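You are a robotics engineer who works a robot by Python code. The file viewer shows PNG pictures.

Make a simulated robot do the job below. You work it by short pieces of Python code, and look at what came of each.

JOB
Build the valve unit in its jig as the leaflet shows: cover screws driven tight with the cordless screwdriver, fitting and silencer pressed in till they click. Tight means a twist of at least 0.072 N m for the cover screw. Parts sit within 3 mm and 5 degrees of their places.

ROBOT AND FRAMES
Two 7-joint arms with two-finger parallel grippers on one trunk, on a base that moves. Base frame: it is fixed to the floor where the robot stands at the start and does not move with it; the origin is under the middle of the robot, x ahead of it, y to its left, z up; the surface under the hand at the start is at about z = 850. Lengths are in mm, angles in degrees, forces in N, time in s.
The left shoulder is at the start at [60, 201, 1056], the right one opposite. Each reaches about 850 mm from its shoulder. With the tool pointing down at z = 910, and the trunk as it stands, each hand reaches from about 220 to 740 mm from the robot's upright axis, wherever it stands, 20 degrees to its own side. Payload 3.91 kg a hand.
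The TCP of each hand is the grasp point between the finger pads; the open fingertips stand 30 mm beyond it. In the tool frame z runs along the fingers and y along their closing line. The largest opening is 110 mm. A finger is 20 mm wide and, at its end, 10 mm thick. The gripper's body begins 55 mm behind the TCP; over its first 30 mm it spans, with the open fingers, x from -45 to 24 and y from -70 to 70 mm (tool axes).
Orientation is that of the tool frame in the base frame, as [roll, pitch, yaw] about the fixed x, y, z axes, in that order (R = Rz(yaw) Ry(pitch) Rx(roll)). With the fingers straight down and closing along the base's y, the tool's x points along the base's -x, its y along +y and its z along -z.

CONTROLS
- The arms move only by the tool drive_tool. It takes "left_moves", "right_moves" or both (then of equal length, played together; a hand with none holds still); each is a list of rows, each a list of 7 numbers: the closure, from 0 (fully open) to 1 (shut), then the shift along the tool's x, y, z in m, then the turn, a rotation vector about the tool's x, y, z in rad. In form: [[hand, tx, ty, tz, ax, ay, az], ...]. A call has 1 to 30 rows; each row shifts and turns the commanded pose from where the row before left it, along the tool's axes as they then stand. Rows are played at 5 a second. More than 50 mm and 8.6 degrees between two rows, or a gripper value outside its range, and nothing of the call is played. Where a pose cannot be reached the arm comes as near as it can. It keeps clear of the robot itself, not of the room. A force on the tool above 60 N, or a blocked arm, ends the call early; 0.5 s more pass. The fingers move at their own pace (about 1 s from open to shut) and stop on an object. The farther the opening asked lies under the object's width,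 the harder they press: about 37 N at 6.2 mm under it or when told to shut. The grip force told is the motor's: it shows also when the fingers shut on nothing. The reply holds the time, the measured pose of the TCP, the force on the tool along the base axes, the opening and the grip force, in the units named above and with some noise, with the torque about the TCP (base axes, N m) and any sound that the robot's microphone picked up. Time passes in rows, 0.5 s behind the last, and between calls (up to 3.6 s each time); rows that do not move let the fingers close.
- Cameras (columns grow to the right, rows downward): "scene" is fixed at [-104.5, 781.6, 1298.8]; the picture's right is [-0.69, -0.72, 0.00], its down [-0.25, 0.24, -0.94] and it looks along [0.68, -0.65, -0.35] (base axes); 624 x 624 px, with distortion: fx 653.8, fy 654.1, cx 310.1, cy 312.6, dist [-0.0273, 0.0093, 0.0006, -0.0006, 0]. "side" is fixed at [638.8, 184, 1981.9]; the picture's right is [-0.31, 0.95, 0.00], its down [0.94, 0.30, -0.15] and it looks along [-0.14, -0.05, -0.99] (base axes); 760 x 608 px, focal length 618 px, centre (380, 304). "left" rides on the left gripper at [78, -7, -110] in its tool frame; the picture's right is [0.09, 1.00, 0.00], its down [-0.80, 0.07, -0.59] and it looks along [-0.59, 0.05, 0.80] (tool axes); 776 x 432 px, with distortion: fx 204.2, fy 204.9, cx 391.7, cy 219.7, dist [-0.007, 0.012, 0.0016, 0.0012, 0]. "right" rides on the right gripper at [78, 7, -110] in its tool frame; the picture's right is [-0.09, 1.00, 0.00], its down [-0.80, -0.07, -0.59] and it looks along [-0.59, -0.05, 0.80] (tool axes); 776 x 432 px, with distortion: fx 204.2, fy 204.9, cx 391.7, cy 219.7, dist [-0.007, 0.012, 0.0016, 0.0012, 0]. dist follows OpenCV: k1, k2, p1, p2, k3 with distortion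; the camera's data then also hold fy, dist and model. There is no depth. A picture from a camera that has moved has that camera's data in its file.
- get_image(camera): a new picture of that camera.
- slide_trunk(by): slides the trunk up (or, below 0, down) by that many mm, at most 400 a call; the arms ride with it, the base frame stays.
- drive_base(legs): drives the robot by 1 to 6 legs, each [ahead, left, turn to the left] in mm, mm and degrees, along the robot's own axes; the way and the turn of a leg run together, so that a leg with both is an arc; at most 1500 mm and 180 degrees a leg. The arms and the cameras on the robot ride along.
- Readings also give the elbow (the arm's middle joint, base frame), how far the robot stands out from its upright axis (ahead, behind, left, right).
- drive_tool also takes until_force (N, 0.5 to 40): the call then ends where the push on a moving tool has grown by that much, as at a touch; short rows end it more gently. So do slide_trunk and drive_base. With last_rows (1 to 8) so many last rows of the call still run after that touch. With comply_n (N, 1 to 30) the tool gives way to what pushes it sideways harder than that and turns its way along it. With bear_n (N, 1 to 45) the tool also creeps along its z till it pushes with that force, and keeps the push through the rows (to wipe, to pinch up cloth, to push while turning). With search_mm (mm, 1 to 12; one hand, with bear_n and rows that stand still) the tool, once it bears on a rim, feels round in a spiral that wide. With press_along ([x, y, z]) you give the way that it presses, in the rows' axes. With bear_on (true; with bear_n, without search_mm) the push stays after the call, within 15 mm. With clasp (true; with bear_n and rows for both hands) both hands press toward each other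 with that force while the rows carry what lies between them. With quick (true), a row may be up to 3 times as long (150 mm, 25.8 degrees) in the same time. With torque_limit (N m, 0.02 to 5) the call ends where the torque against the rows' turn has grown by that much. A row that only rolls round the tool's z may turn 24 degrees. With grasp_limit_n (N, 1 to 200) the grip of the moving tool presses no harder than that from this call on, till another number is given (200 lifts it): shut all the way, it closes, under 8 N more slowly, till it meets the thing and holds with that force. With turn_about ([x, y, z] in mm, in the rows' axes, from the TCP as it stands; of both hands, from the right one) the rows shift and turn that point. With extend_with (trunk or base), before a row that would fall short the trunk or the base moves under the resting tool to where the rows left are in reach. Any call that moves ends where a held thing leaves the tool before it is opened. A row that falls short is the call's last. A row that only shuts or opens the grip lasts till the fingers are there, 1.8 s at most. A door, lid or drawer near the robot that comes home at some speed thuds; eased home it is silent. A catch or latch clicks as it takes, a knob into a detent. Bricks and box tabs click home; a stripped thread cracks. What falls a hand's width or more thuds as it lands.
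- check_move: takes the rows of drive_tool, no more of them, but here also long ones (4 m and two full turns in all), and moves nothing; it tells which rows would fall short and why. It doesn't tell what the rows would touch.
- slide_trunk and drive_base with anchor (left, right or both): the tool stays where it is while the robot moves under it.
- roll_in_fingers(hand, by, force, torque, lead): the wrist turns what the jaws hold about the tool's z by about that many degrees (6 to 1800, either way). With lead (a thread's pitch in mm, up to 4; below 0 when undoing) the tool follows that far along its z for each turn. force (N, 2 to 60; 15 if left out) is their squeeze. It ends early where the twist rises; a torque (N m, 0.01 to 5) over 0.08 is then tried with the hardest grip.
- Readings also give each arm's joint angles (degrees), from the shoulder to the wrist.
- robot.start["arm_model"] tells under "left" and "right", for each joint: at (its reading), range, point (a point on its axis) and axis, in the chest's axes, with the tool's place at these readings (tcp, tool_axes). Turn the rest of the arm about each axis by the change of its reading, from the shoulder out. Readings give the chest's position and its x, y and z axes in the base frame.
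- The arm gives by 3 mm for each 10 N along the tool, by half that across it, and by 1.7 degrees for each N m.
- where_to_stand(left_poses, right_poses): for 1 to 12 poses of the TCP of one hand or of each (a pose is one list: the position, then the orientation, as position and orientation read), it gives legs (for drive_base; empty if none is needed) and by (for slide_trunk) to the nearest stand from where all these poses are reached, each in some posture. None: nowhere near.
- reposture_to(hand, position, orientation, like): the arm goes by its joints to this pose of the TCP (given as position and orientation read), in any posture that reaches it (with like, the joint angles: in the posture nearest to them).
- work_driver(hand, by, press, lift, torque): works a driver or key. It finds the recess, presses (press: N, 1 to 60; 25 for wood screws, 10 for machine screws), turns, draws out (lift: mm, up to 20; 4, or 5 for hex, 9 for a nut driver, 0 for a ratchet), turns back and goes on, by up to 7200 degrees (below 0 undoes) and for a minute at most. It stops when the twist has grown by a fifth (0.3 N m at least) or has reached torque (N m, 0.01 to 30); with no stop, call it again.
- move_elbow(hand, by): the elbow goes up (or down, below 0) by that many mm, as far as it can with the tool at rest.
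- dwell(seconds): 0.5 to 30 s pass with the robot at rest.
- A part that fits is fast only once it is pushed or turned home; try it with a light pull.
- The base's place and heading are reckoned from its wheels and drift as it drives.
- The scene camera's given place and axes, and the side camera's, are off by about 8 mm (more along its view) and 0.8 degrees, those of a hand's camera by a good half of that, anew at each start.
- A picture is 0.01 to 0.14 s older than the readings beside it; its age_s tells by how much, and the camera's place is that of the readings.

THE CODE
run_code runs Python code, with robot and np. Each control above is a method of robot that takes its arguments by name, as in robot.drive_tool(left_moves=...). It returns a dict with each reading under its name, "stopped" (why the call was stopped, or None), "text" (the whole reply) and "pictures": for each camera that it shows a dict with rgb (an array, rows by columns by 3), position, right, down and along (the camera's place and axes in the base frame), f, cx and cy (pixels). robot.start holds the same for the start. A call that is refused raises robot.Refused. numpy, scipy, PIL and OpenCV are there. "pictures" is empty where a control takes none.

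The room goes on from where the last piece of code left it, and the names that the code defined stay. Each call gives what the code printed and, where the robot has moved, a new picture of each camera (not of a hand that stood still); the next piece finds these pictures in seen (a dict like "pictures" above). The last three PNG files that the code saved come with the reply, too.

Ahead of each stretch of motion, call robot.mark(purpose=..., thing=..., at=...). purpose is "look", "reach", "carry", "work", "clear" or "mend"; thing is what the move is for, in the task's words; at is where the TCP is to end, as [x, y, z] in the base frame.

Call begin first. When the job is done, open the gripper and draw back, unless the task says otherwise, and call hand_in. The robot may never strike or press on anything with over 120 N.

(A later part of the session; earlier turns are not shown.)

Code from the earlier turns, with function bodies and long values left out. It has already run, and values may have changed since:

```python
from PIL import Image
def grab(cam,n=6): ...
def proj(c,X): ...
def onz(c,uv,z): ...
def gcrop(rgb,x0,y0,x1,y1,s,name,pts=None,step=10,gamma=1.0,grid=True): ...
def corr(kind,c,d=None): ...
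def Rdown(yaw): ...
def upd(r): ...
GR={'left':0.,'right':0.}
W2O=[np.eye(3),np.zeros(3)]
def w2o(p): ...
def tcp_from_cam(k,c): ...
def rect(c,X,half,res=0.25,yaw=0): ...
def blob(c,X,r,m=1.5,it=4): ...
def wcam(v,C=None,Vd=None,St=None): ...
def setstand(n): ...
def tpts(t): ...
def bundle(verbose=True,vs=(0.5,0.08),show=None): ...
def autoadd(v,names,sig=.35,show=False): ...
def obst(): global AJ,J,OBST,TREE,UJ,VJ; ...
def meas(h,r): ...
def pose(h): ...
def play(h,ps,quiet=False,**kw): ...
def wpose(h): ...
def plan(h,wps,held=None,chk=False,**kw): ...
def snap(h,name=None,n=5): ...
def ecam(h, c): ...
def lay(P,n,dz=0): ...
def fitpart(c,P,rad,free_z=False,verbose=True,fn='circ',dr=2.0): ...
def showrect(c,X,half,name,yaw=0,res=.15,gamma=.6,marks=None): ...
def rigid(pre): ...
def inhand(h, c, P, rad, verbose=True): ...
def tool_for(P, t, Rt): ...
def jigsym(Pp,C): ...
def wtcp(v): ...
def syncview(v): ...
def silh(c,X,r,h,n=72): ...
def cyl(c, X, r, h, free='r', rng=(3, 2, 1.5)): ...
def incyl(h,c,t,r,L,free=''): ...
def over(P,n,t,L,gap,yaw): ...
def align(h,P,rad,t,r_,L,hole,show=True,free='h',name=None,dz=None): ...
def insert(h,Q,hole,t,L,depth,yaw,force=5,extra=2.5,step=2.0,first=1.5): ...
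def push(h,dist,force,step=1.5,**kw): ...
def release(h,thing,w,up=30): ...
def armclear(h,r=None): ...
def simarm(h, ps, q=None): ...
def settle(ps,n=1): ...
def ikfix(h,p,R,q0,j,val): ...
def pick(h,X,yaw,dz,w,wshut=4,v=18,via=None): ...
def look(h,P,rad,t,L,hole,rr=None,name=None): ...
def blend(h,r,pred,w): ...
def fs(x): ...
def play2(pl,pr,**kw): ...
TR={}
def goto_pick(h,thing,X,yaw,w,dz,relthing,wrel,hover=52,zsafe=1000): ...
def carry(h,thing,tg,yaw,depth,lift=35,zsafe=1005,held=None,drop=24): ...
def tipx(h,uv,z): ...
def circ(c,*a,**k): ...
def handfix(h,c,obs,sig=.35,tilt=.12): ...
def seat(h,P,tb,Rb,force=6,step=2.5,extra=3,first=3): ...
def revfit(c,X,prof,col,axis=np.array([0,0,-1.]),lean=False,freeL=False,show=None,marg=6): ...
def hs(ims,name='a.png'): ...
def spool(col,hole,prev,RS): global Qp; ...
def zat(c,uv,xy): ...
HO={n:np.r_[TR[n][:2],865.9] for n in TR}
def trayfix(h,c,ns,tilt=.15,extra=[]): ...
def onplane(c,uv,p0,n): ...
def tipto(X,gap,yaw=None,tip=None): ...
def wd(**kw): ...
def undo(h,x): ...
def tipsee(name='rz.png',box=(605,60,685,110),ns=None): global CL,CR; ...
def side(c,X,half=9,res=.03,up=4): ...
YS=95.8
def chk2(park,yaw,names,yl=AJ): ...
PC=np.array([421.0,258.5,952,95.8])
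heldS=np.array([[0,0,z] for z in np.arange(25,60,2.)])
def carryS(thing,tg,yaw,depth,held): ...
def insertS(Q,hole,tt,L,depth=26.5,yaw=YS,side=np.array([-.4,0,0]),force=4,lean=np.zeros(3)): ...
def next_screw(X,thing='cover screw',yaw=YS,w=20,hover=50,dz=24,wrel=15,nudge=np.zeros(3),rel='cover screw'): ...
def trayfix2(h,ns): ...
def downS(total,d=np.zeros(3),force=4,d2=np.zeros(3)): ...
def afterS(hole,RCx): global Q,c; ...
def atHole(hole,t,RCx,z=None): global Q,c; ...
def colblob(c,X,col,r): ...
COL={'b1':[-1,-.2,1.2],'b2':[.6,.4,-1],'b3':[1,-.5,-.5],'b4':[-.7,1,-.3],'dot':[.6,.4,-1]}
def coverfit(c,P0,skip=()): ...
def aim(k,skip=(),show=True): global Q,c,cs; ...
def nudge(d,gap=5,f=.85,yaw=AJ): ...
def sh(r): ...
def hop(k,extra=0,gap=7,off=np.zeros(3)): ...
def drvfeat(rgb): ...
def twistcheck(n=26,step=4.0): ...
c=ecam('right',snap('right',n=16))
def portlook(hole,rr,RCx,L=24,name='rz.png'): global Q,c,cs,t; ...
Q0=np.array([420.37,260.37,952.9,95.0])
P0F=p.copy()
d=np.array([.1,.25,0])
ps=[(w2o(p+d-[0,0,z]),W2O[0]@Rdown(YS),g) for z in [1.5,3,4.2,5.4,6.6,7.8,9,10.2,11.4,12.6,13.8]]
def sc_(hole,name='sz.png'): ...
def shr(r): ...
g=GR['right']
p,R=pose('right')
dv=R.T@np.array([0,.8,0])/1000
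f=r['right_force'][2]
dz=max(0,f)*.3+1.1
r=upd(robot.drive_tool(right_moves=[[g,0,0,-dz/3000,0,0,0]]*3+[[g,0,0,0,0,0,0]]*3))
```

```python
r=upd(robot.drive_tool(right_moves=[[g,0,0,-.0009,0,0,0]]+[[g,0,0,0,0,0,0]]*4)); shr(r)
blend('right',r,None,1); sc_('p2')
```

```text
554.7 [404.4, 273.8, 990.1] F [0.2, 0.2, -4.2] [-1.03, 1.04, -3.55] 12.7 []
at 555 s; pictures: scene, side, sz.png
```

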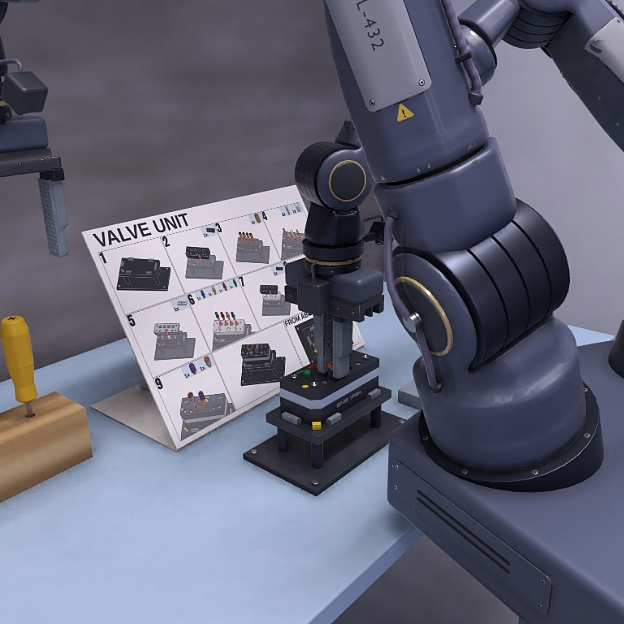

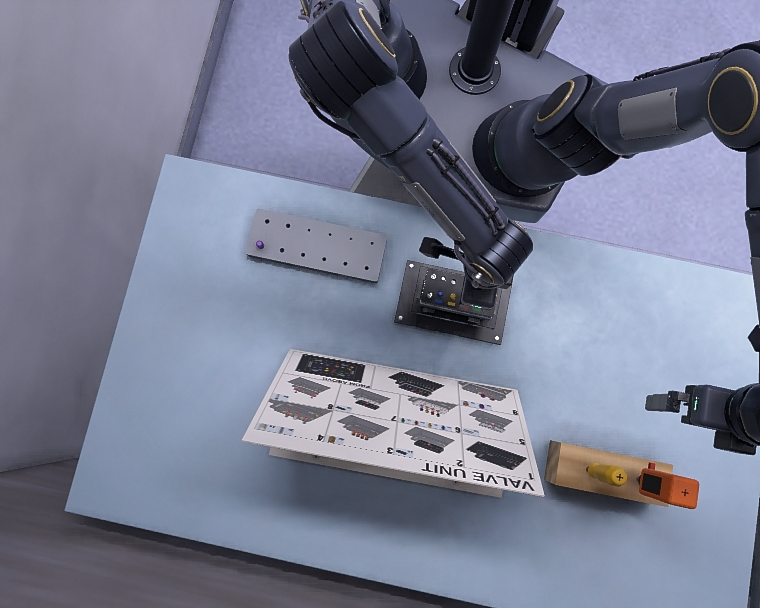

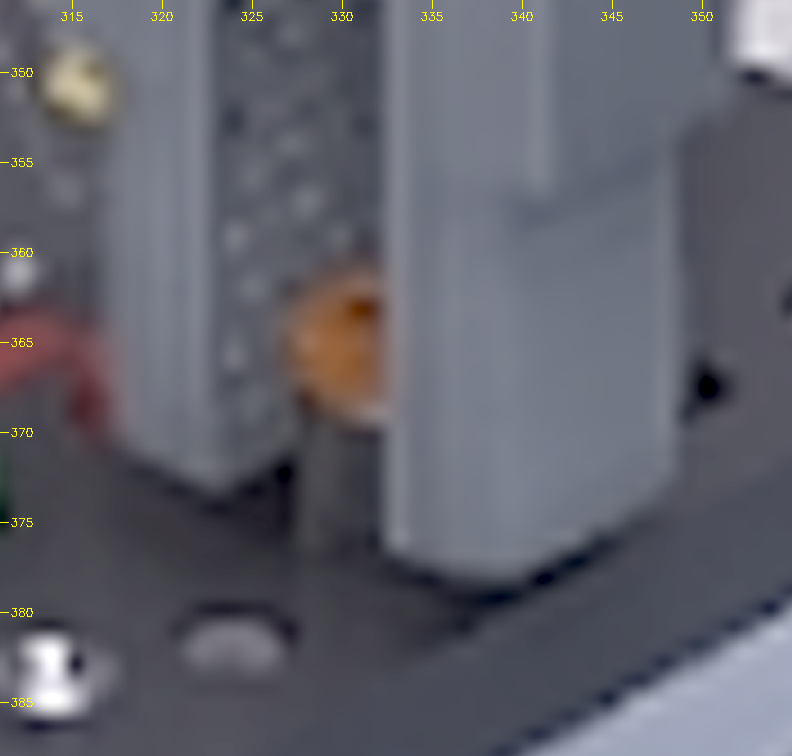

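```python
r=next_screw(TR['sil']+[0,1,0],thing='silencer',w=28,hover=50,dz=20,wrel=21,rel='fitting')
c=ecam('right',snap('right',n=10))
gcrop(c['rgb'],340,130,470,240,7,'rz.png',pts=proj(c,[TR['sil'],HO['sil'],HO['fit'],HO['pin1'],HO['pin2']]))
cs=corr('scene',grab('scene',20)); gcrop(cs['rgb'],275,335,385,400,11,'sz.png',step=5,gamma=.6,pts=proj(cs,[lay(PC,'p2',z) for z in (0,16)]))
```

```text
13 rows; clear {'jig': (14, 0), 'tray': (14, 12), 'table': (57, 12)}
stopped: None | t 560.8 | pos [ 435.4 -109.1  934. ] ori [179.8  -0.1 -83.9] F [ 0.1  0.7 -0.4] T [-0.01, -0.01, 0.0] w 28.1 gf 0.1
   q [2.5, 38.5, 6.2, 114.4, -43.2, 36.4, -68.7] elbow [267.8, -194.2, 1396.6] chest [72.8, 159.0, 1147.2]
    right joints allow a turn about the tool's z of: [330.0, -120.0]
at 561 s; pictures: scene, right, side, rz.png, sz.png
```

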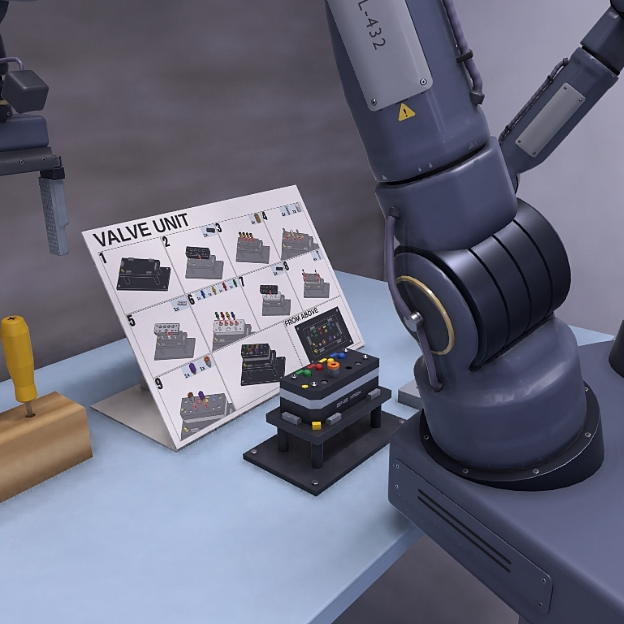

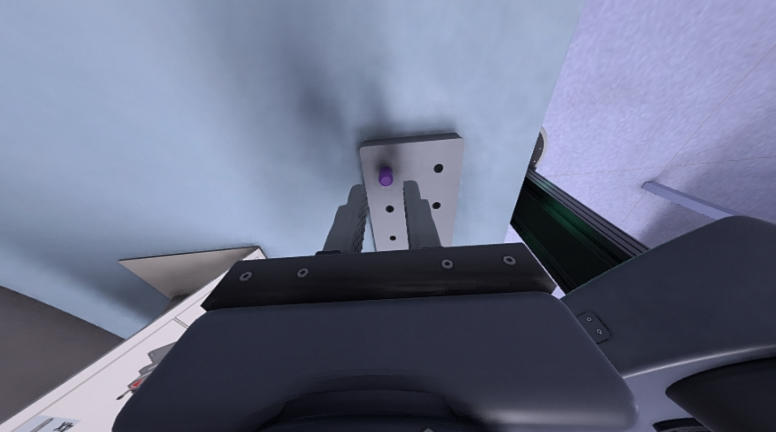

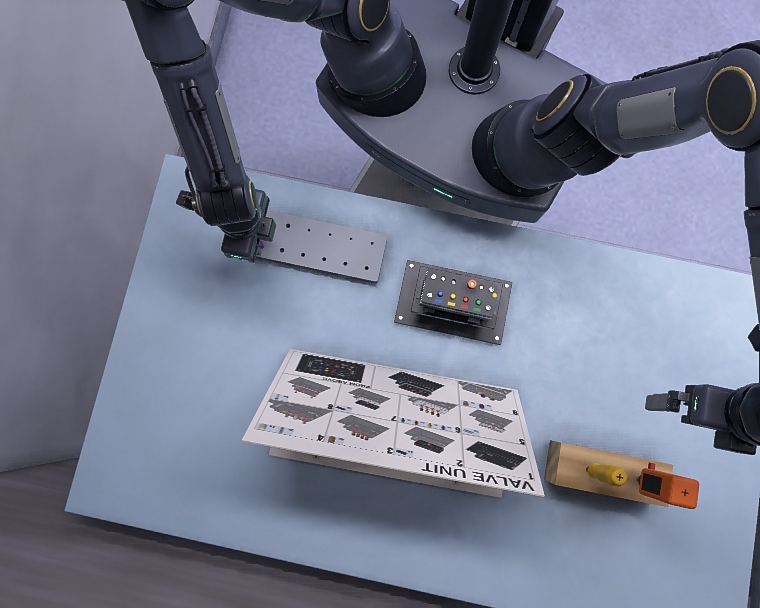

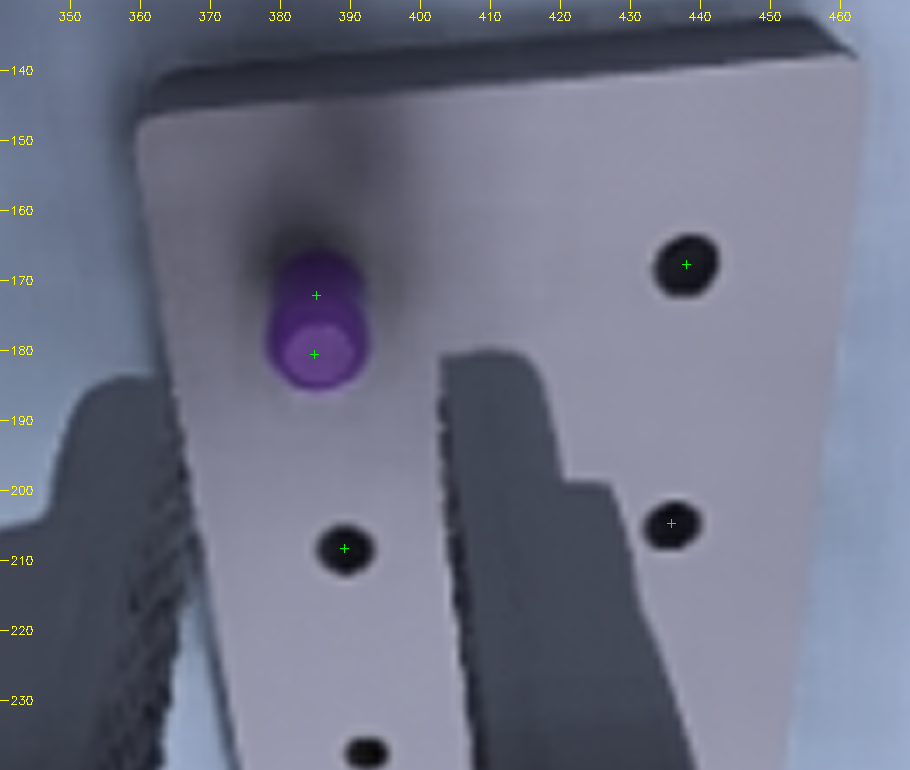

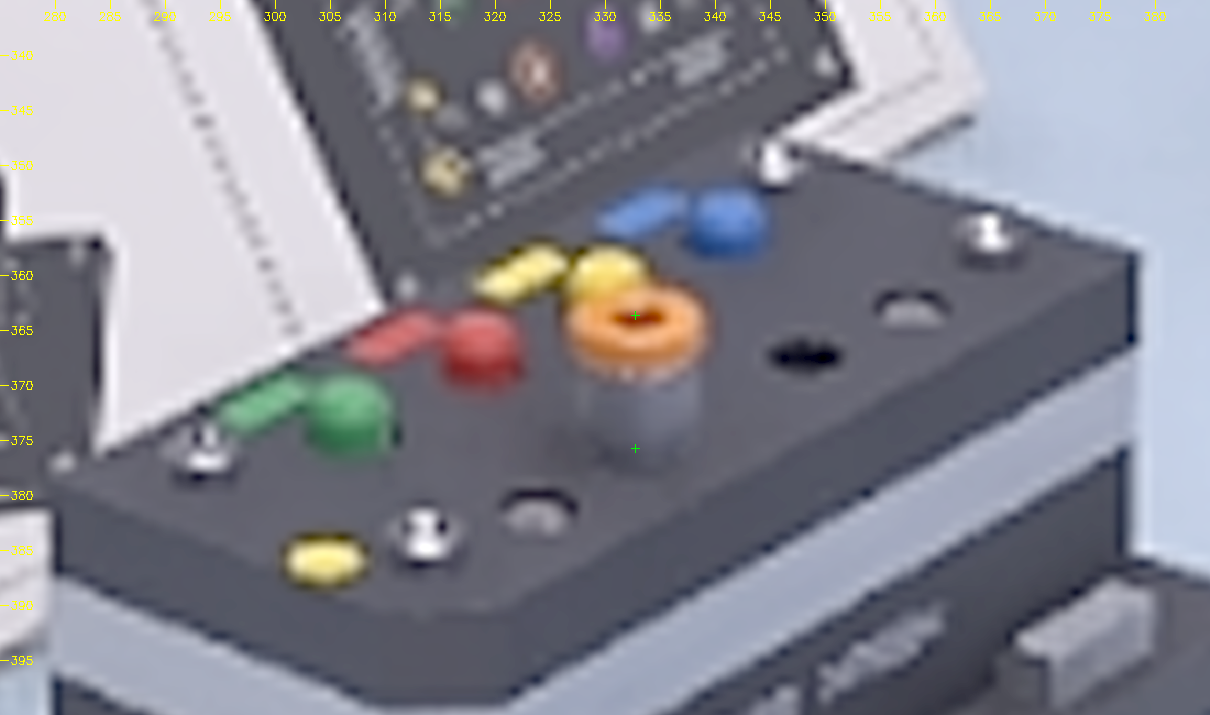

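```python
c=trayfix2('right',['pin1','pin2','fit','yellow'])
XS=onz(c,np.array([[385.4,180.6]]),883.7); print(XS,TR['sil'],wpose('right')[0])
r=pick('right',XS+[-.4,0,0],YS,19.5,28,wshut=5,v=18)
c=trayfix2('right',['pin1','pin2']); p,R=wpose('right')
o=circ(c,XS,4.6,1.5); t=R.T@(o[1]-p); print('top in tool',t,o[2:], R.T@(XS-p))
gcrop(c['rgb'],355,165,415,225,10,'h.png',step=5,pts=proj(c,[o[1]]),gamma=.7)
t=np.array([(R.T@(XS-p))[0],-.4,t[2]])
if 11<r['right_grip_width']<14.5:
    LS=26; PCr=np.array([420.4,260.0,952.3,95.1])
    tg=over(PCr,'p1',t,LS,7,YS)+[-.3,-.7,0]
    r=carryS('silencer',tg,YS,15,heldS[:14])
    c=ecam('right',snap('right',n=16)); p,R=wpose('right'); print(p)
    gcrop(c['rgb'],320,100,440,240,6,'rz.png',pts=proj(c,[lay(PCr,n) for n in ('p1','d1')]+[p+R@t,p+R@(t+[0,0,LS])]),gamma=.6)
    cs=corr('scene',grab('scene',20)); u=proj(cs,[p+R@(t+[0,0,z]) for z in (0,18,26)]+[lay(PC,'p1')]); print(u)
    gcrop(cs['rgb'],u[-1,0]-22,u[-1,1]-38,u[-1,0]+22,u[-1,1]+10,20,'sz.png',step=5,pts=u,gamma=.6)
```

```text
hand fix [ 0.09 -0.25 -0.12 -0.   -0.01  0.02] res [-0.  -0.1  0.1  0.1 -0.2 -0.   0.1  0.1]
[ 432.49 -111.11  883.7 ] [ 432.85 -110.78  883.71] [ 432.51 -109.54  933.79]
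4 rows; clear {'tray': (0, 3), 'table': (26, 3)}
stopped: None | t 563.1 | pos [ 436.1 -111.   905.9] ori [179.9   0.3 -84. ] F [-0.4  0.9  1.5] T [-0.03, -0.01, 0.01] w 11.4 gf 37.1
   q [2.7, 42.9, 3.8, 113.9, -46.1, 31.7, -66.9] elbow [289.5, -192.5, 1374.9] chest [72.6, 159.0, 1147.2]
    right joints allow a turn about the tool's z of: [330.0, -120.0]
hand fix [ 0.21 -0.31 -0.49 -0.   -0.    0.  ] res [-0. -0. -0.  0.]
top in tool [-0.28 -0.08 19.96] (np.float64(4.335563465676271), np.float64(0.11690830631421847)) [-0.25  0.07 19.96]
15 rows; clear {'tray': (2, 0), 'table': (14, 0), 'jig': (2, 14)}
stopped: None | t 566.8 | pos [ 405.9  243.7 1005.4] ori [-179.7   -0.1  -83.9] F [ 0.2 -0.2  0.4] T [-0.01, 0.02, -0.01] w 11.4 gf 36.9
   q [-42.7, 54.5, 17.7, 95.7, -32.8, 53.5, -28.3] elbow [308.2, 10.2, 1392.2] chest [72.7, 161.0, 1146.6]
    right joints allow a turn about the tool's z of: [260.0, -160.0]
[ 404.31  243.47 1005.36]
[[348.32 343.49]
 [348.18 356.95]
 [348.12 362.86]
 [347.98 367.4 ]]
at 567 s; pictures: scene, right, side, h.png, rz.png, sz.png
```

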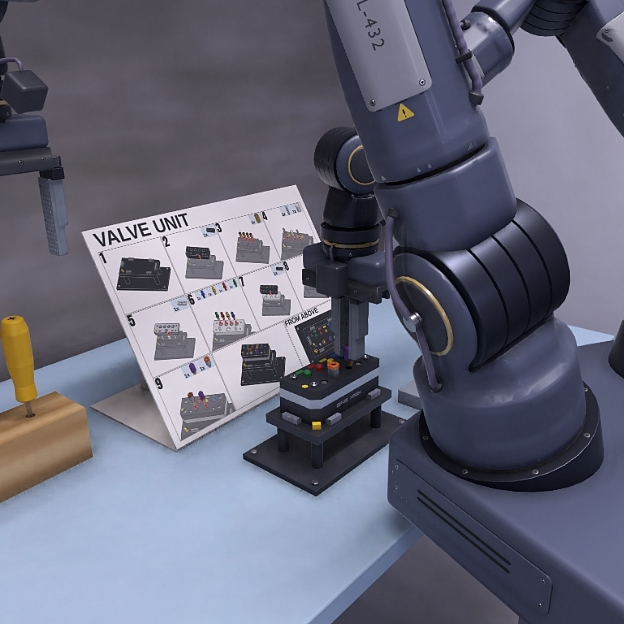

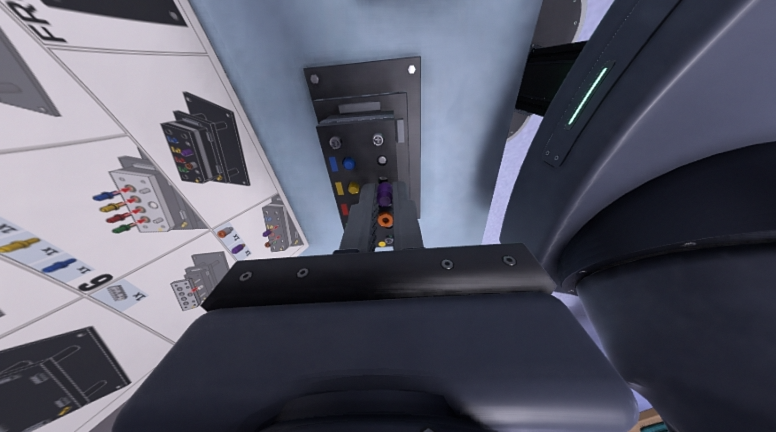

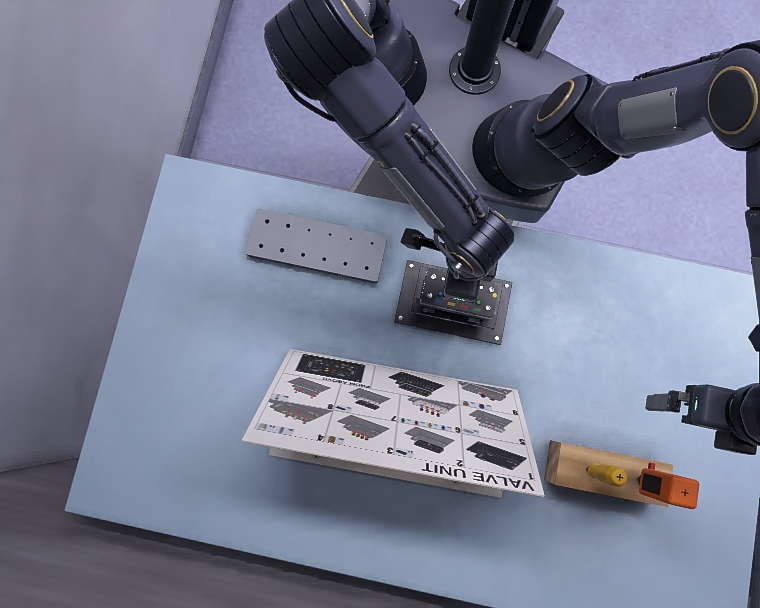

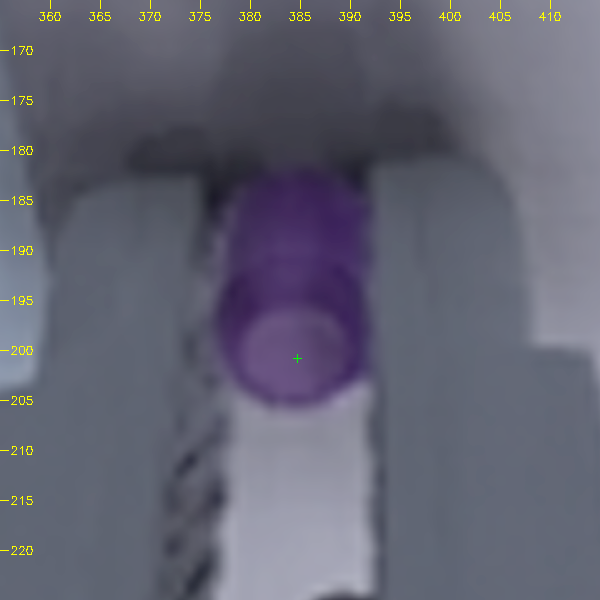

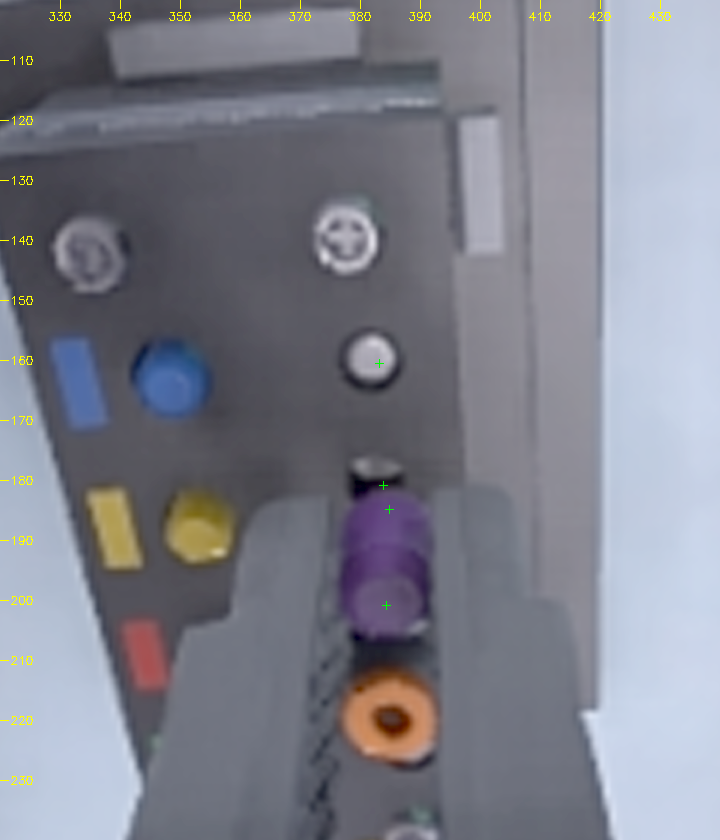

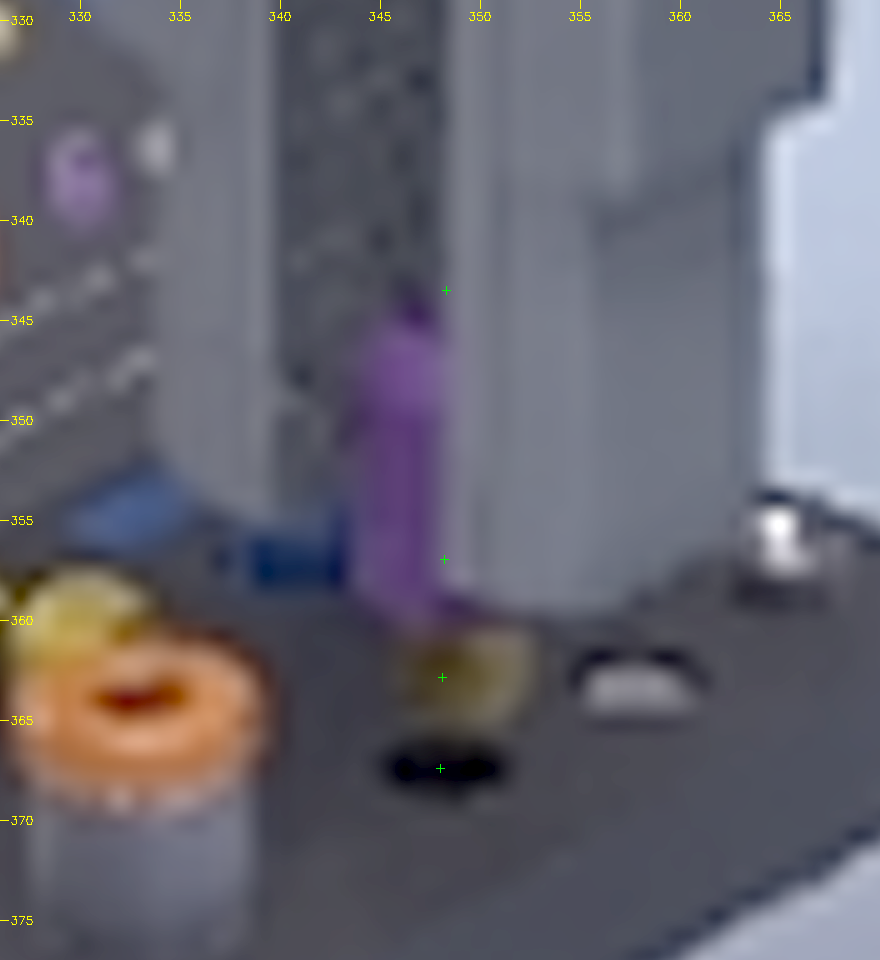

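```python
p,R=wpose('right'); g=GR['right']
d=np.array([1.45,-.15,0])
ps=[(w2o(p+d*f+[0,0,z]),W2O[0]@Rdown(YS),g) for f,z in [(.6,-.8),(1,-1.8),(1,-2.2)]]
r=play('right',ps,until_force=4)
c=ecam('right',snap('right',n=20)); p,R=wpose('right')
a=gcrop(c['rgb'],366,152,404,200,16,None,step=5,pts=proj(c,[p+R@(t+[0,0,z]) for z in(26,30)]),gamma=.6)
cs=corr('scene',grab('scene',24)); u=proj(cs,[lay(PC,'p1')])
b=gcrop(cs['rgb'],u[0,0]-17,u[0,1]-38,u[0,0]+17,u[0,1]+10,16,None,step=5,gamma=.6)
n=min(len(a),len(b)); Image.fromarray(np.hstack([a[:n],b[:n]])).save('rz.png')
o=circ(c,lay(PCr,'d1')+[.5,0,0],4.2,1.6); print(R.T@(o[1]-p),o[2:])
```

```text
stopped: None | t 567.7 | pos [ 407.   243.2 1001.7] ori [-179.7   -0.1  -83.9] F [ 0.  -0.2 -0.4] T [-0.01, 0.02, 0.03] w 11.4 gf 37.2
   q [-42.5, 54.6, 17.5, 95.9, -33.0, 53.1, -28.4] elbow [306.1, 11.3, 1392.4] chest [72.7, 161.0, 1146.6]
    right joints allow a turn about the tool's z of: [260.0, -160.0]
[16.84 -0.34 50.36] (np.float64(3.0983254391106647), np.float64(0.06578601345946705))
at 568 s; pictures: scene, side, rz.png
```

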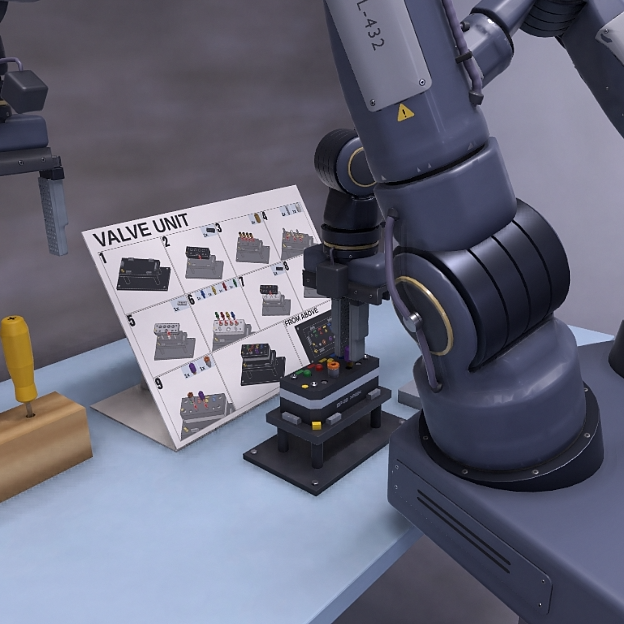

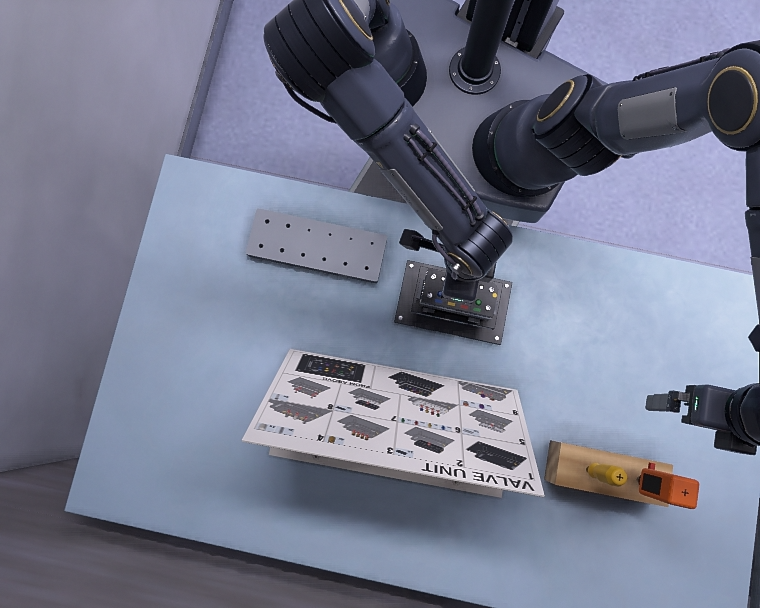

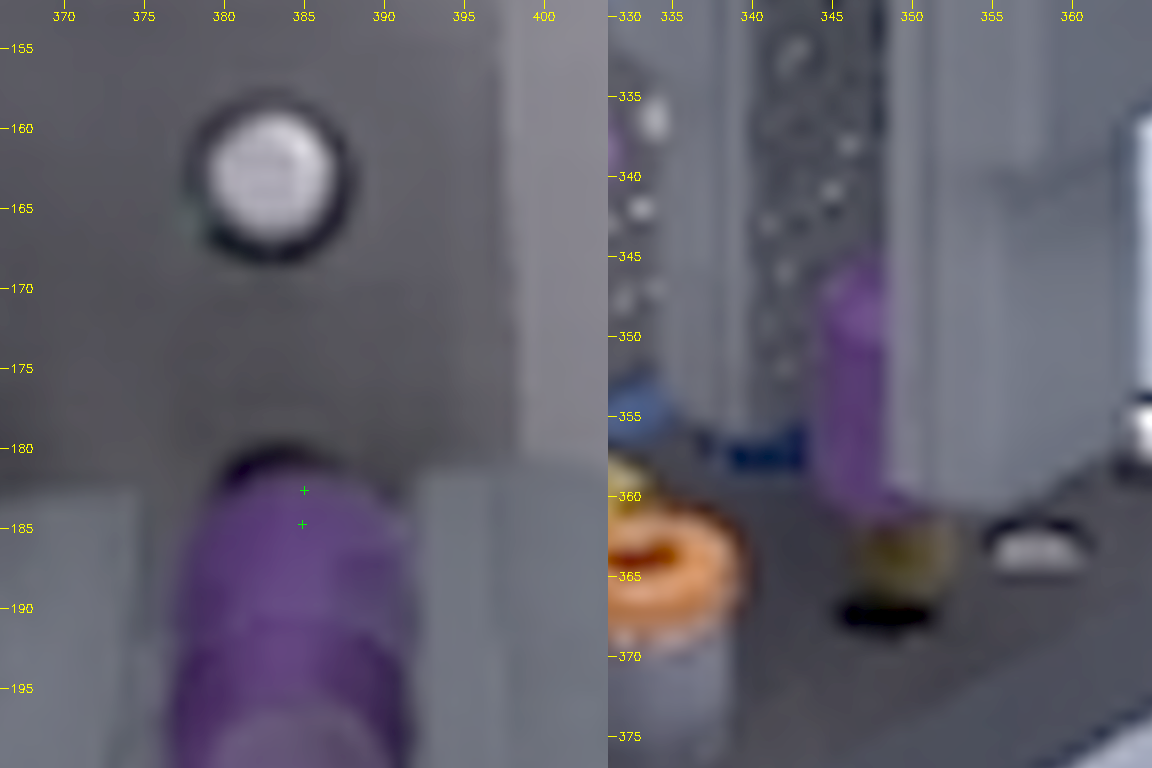

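```python
p,R=wpose('right'); g=GR['right']; P0F=p.copy()
d=np.array([.95,.8,0])
ps=[(w2o(p+d*f-[0,0,z]),W2O[0]@Rdown(YS),g) for f,z in [(.7,.2),(1,.6),(1,1.2)]+[(1,z) for z in (2.2,3.3,4.5,5.7,6.9,8.1,9.3,10.5,11.7,12.9)]]
r=play('right',ps,until_force=9)
print('went',P0F[2]-wpose('right')[0][2]); sc_('p1')
```

```text
stopped: stopped in row 10 (right hand): the force on the tool changed by as much as was asked; the commanded pose now lies on the row's line, as far along as the tool got | t 570.1 | pos [409.7 244.  999.5] ori [-179.7   -0.1  -83.9] F [-0.1 -0.2  1.2] T [-0.01, 0.03, 0.01] w 11.4 gf 36.5
   q [-42.4, 55.2, 17.4, 95.2, -33.1, 53.1, -28.6] elbow [311.0, 13.7, 1390.5] chest [72.7, 161.0, 1146.5]
    right joints allow a turn about the tool's z of: [260.0, -160.0] / stopped in row 10 (right hand): the force on the tool changed by as much as was asked; the commanded pose now lies on the row's line, as far along as the tool got
went 3.1476174314964283
at 570 s; pictures: scene, right, side, sz.png
```

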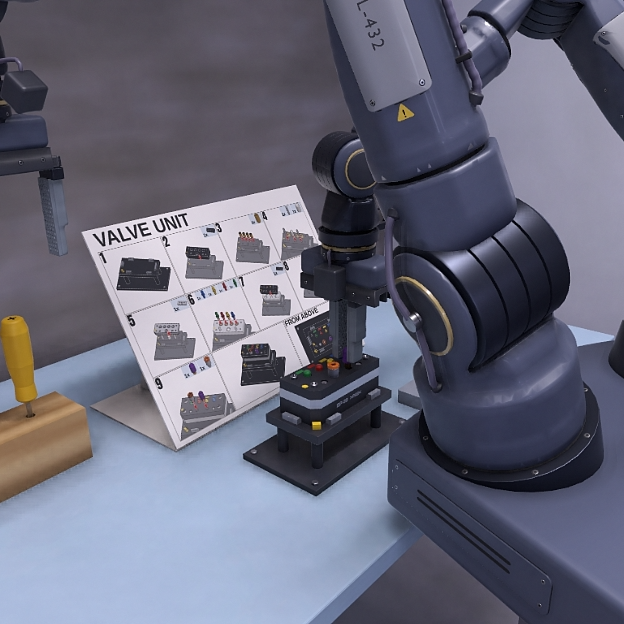

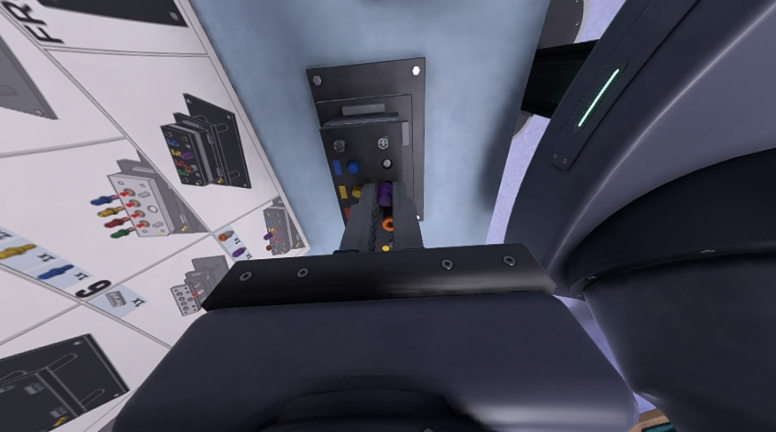

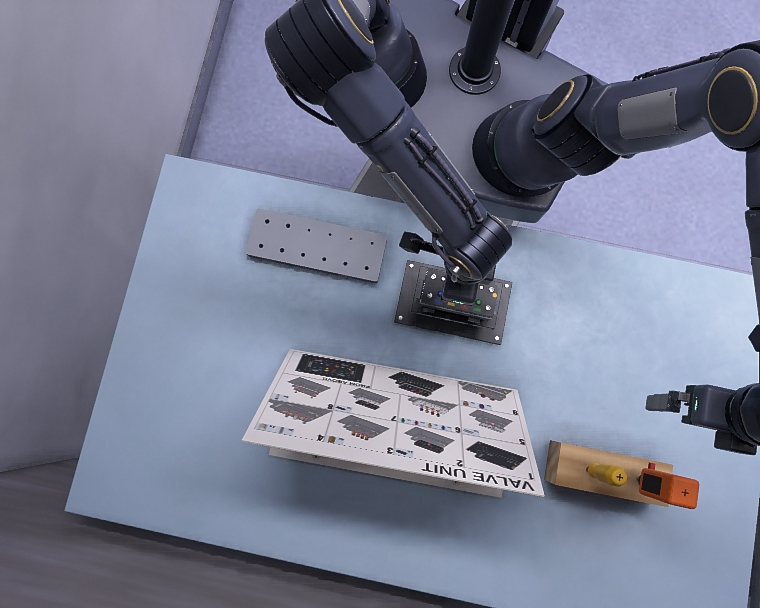

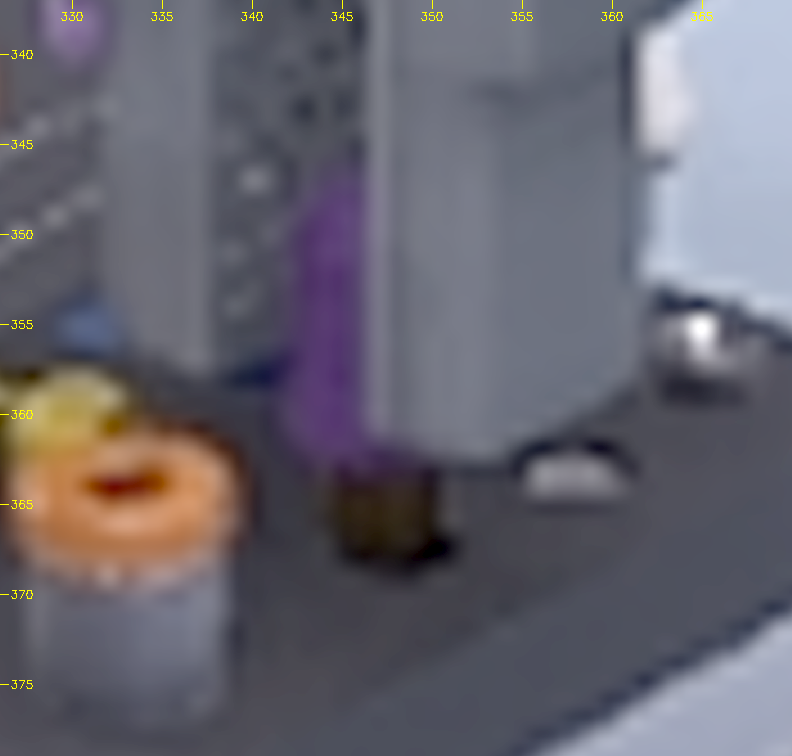

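```python
c=ecam('right',snap('right',n=20)); p,R=wpose('right')
u0=np.array([[387.3,163.8]]); o=circ(c,onz(c,u0,952.3),3.2,1.2); print(R.T@(o[1]-p),o[2:])
gcrop(c['rgb'],366,152,404,210,15,'rz.png',step=5,pts=proj(c,[o[1],p+R@t]),gamma=.6)
```

```text
[17.83  2.76 47.2 ] (np.float64(3.0506509880899633), np.float64(0.07104118659991875))
at 570 s; pictures: rz.png
```

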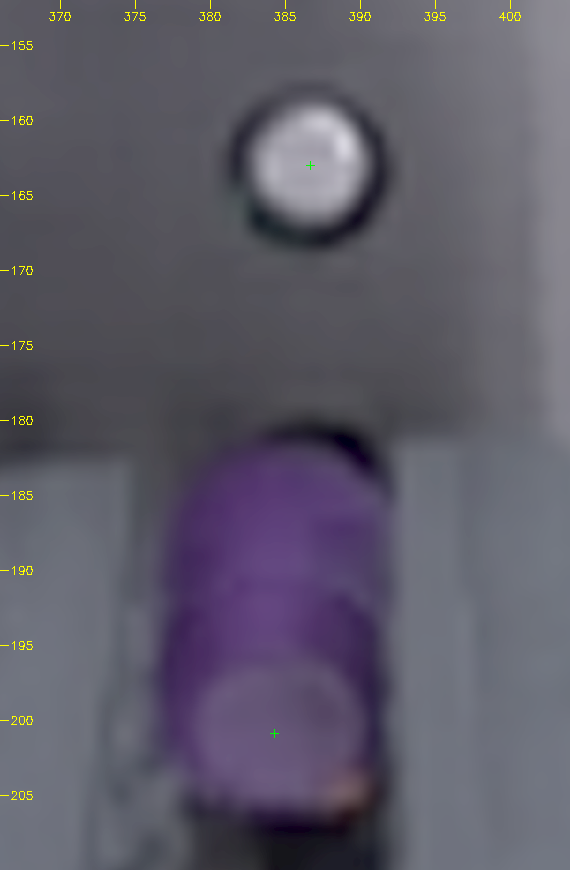

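```python
p,R=pose('right'); g=GR['right']
robot.mark(purpose='work',thing='silencer',at=list(map(float,p+[-1.9,0,-8])))
rows=[[g,0,.00045,0,0,0,0]]*4+[[g,0,0,0,0,0,0]]*5
r=upd(robot.drive_tool(right_moves=rows,bear_n=4)); shr(r); blend('right',r,None,1)
c=ecam('right',snap('right',n=20)); p,R=wpose('right')
gcrop(c['rgb'],366,152,404,210,12,'rz.png',step=5,pts=proj(c,[p+R@t]),gamma=.6); sc_('p1')
```

```text
572.3 [407.6, 244.3, 990.7] F [1.0, -2.5, 4.9] [0.76, -1.14, 2.28] 11.4 ['heard: snap']
at 572 s; pictures: scene, right, side, rz.png, sz.png
```

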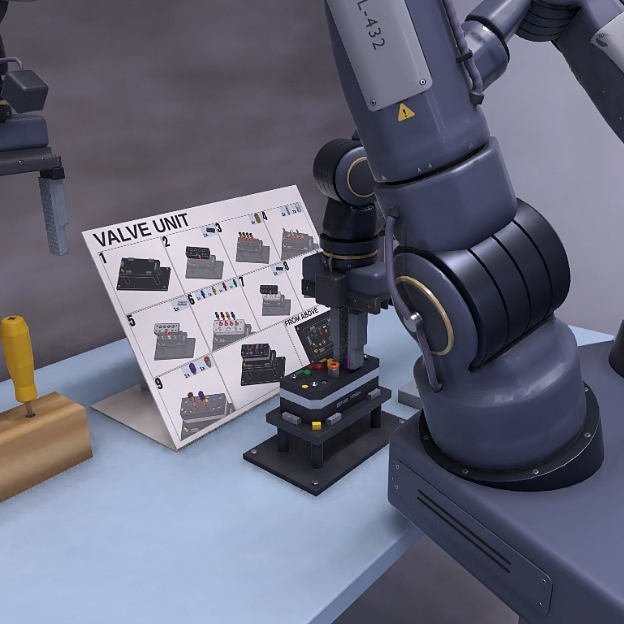

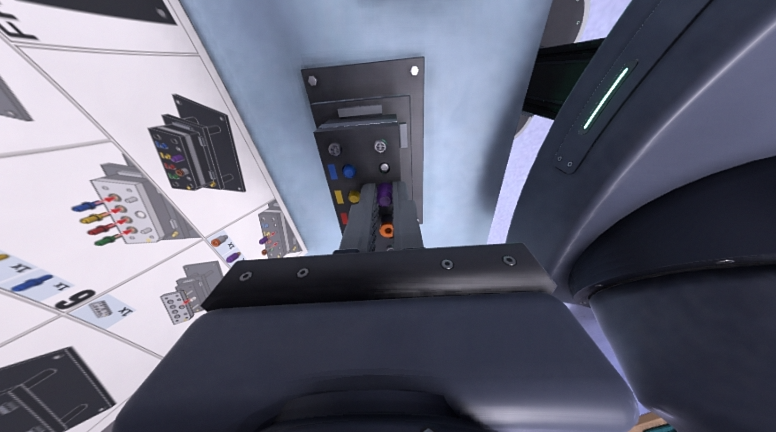

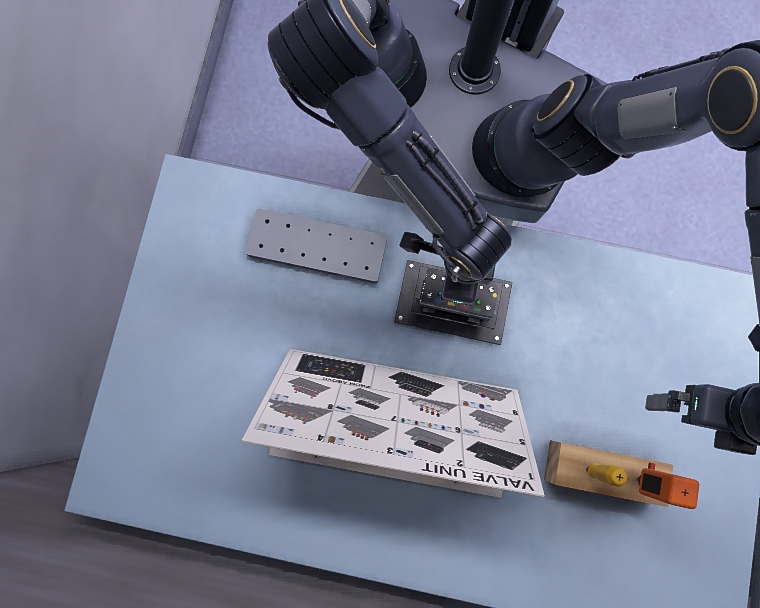

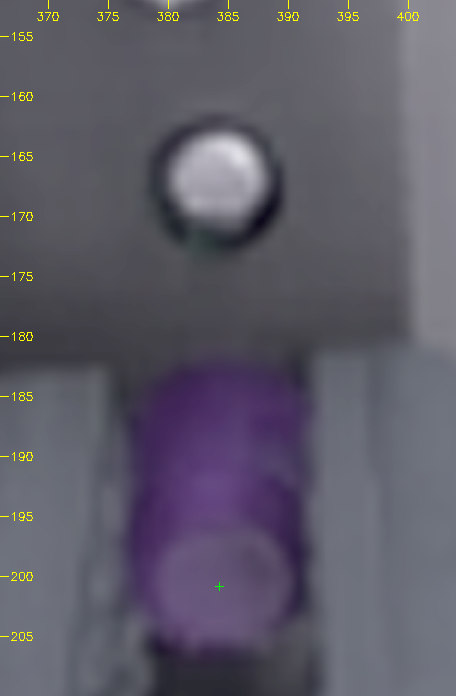

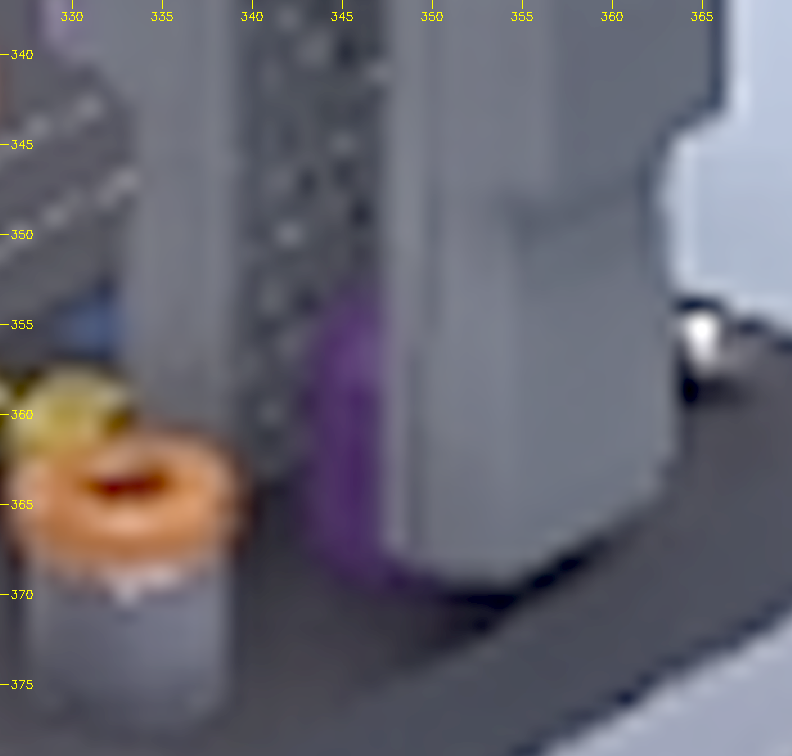

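```python
r=upd(robot.drive_tool(right_moves=[[g,.0004,0,.001,0,0,0],[g,0,0,.001,0,0,0],[g,0,0,.0005,0,0,0],[g,0,0,0,0,0,0]],until_force=14)); shr(r)
f=r['right_force'][2]
dz=(max(0,f)+3.5)*.36; print(dz)
r=upd(robot.drive_tool(right_moves=[[g,0,0,-dz/3000,0,0,0]]*3+[[g,0,0,0,0,0,0]]*4)); shr(r)
blend('right',r,None,1); sc_('p1')
```

```text
573.3 [407.6, 244.4, 990.6] F [0.1, -2.8, 9.1] None 11.4 []
4.536
574.8 [407.6, 244.7, 990.7] F [1.2, -1.8, -0.6] [0.63, -1.5, -0.62] 11.4 []
at 575 s; pictures: scene, side, sz.png
```

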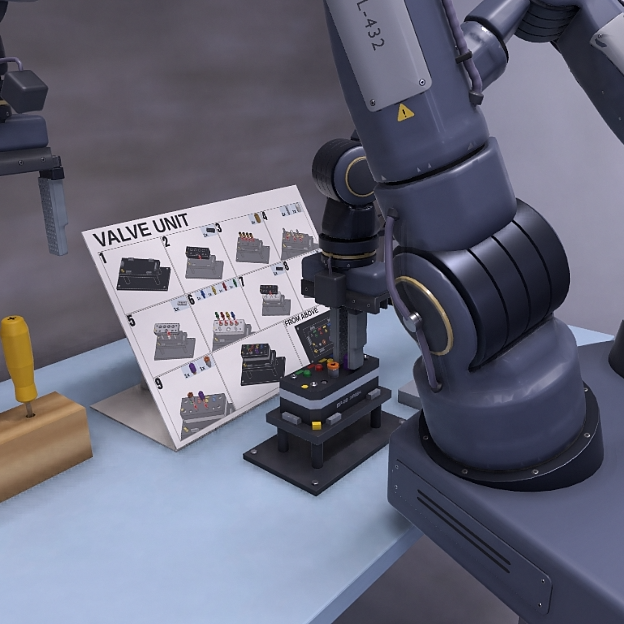

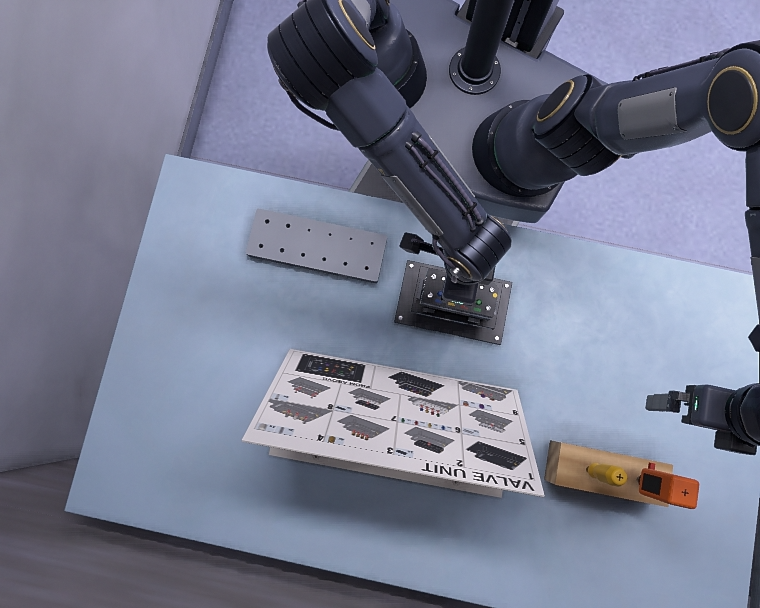

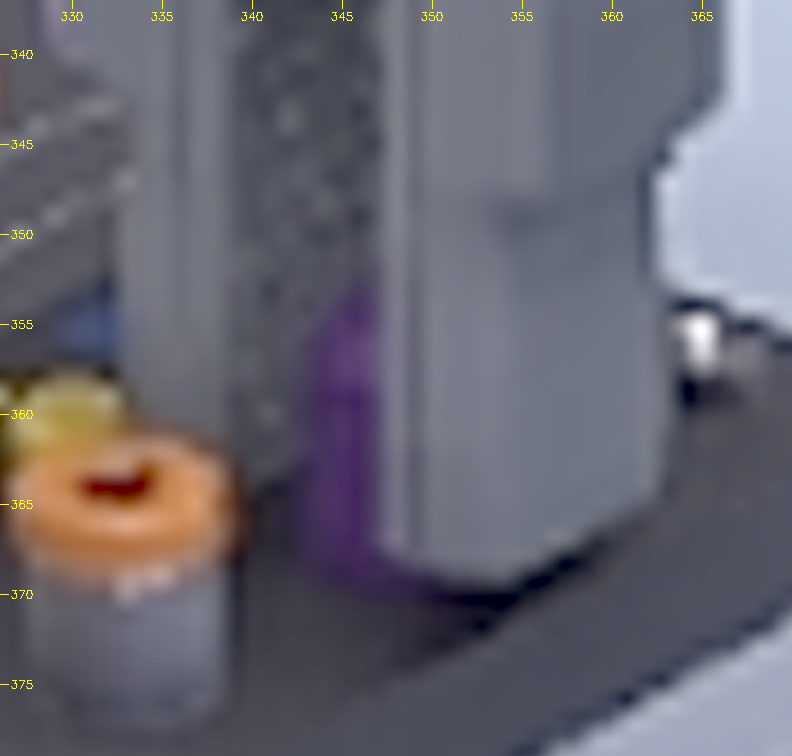

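```python
r=upd(robot.drive_tool(right_moves=[[g,0,0,-.001,0,0,0]]+[[g,0,0,0,0,0,0]]*4)); shr(r)
blend('right',r,None,1)
```

```text
575.9 [407.5, 244.3, 990.7] F [0.8, 1.1, -5.4] [0.82, 0.93, -4.25] 11.4 []
at 576 s; pictures: scene, side
```

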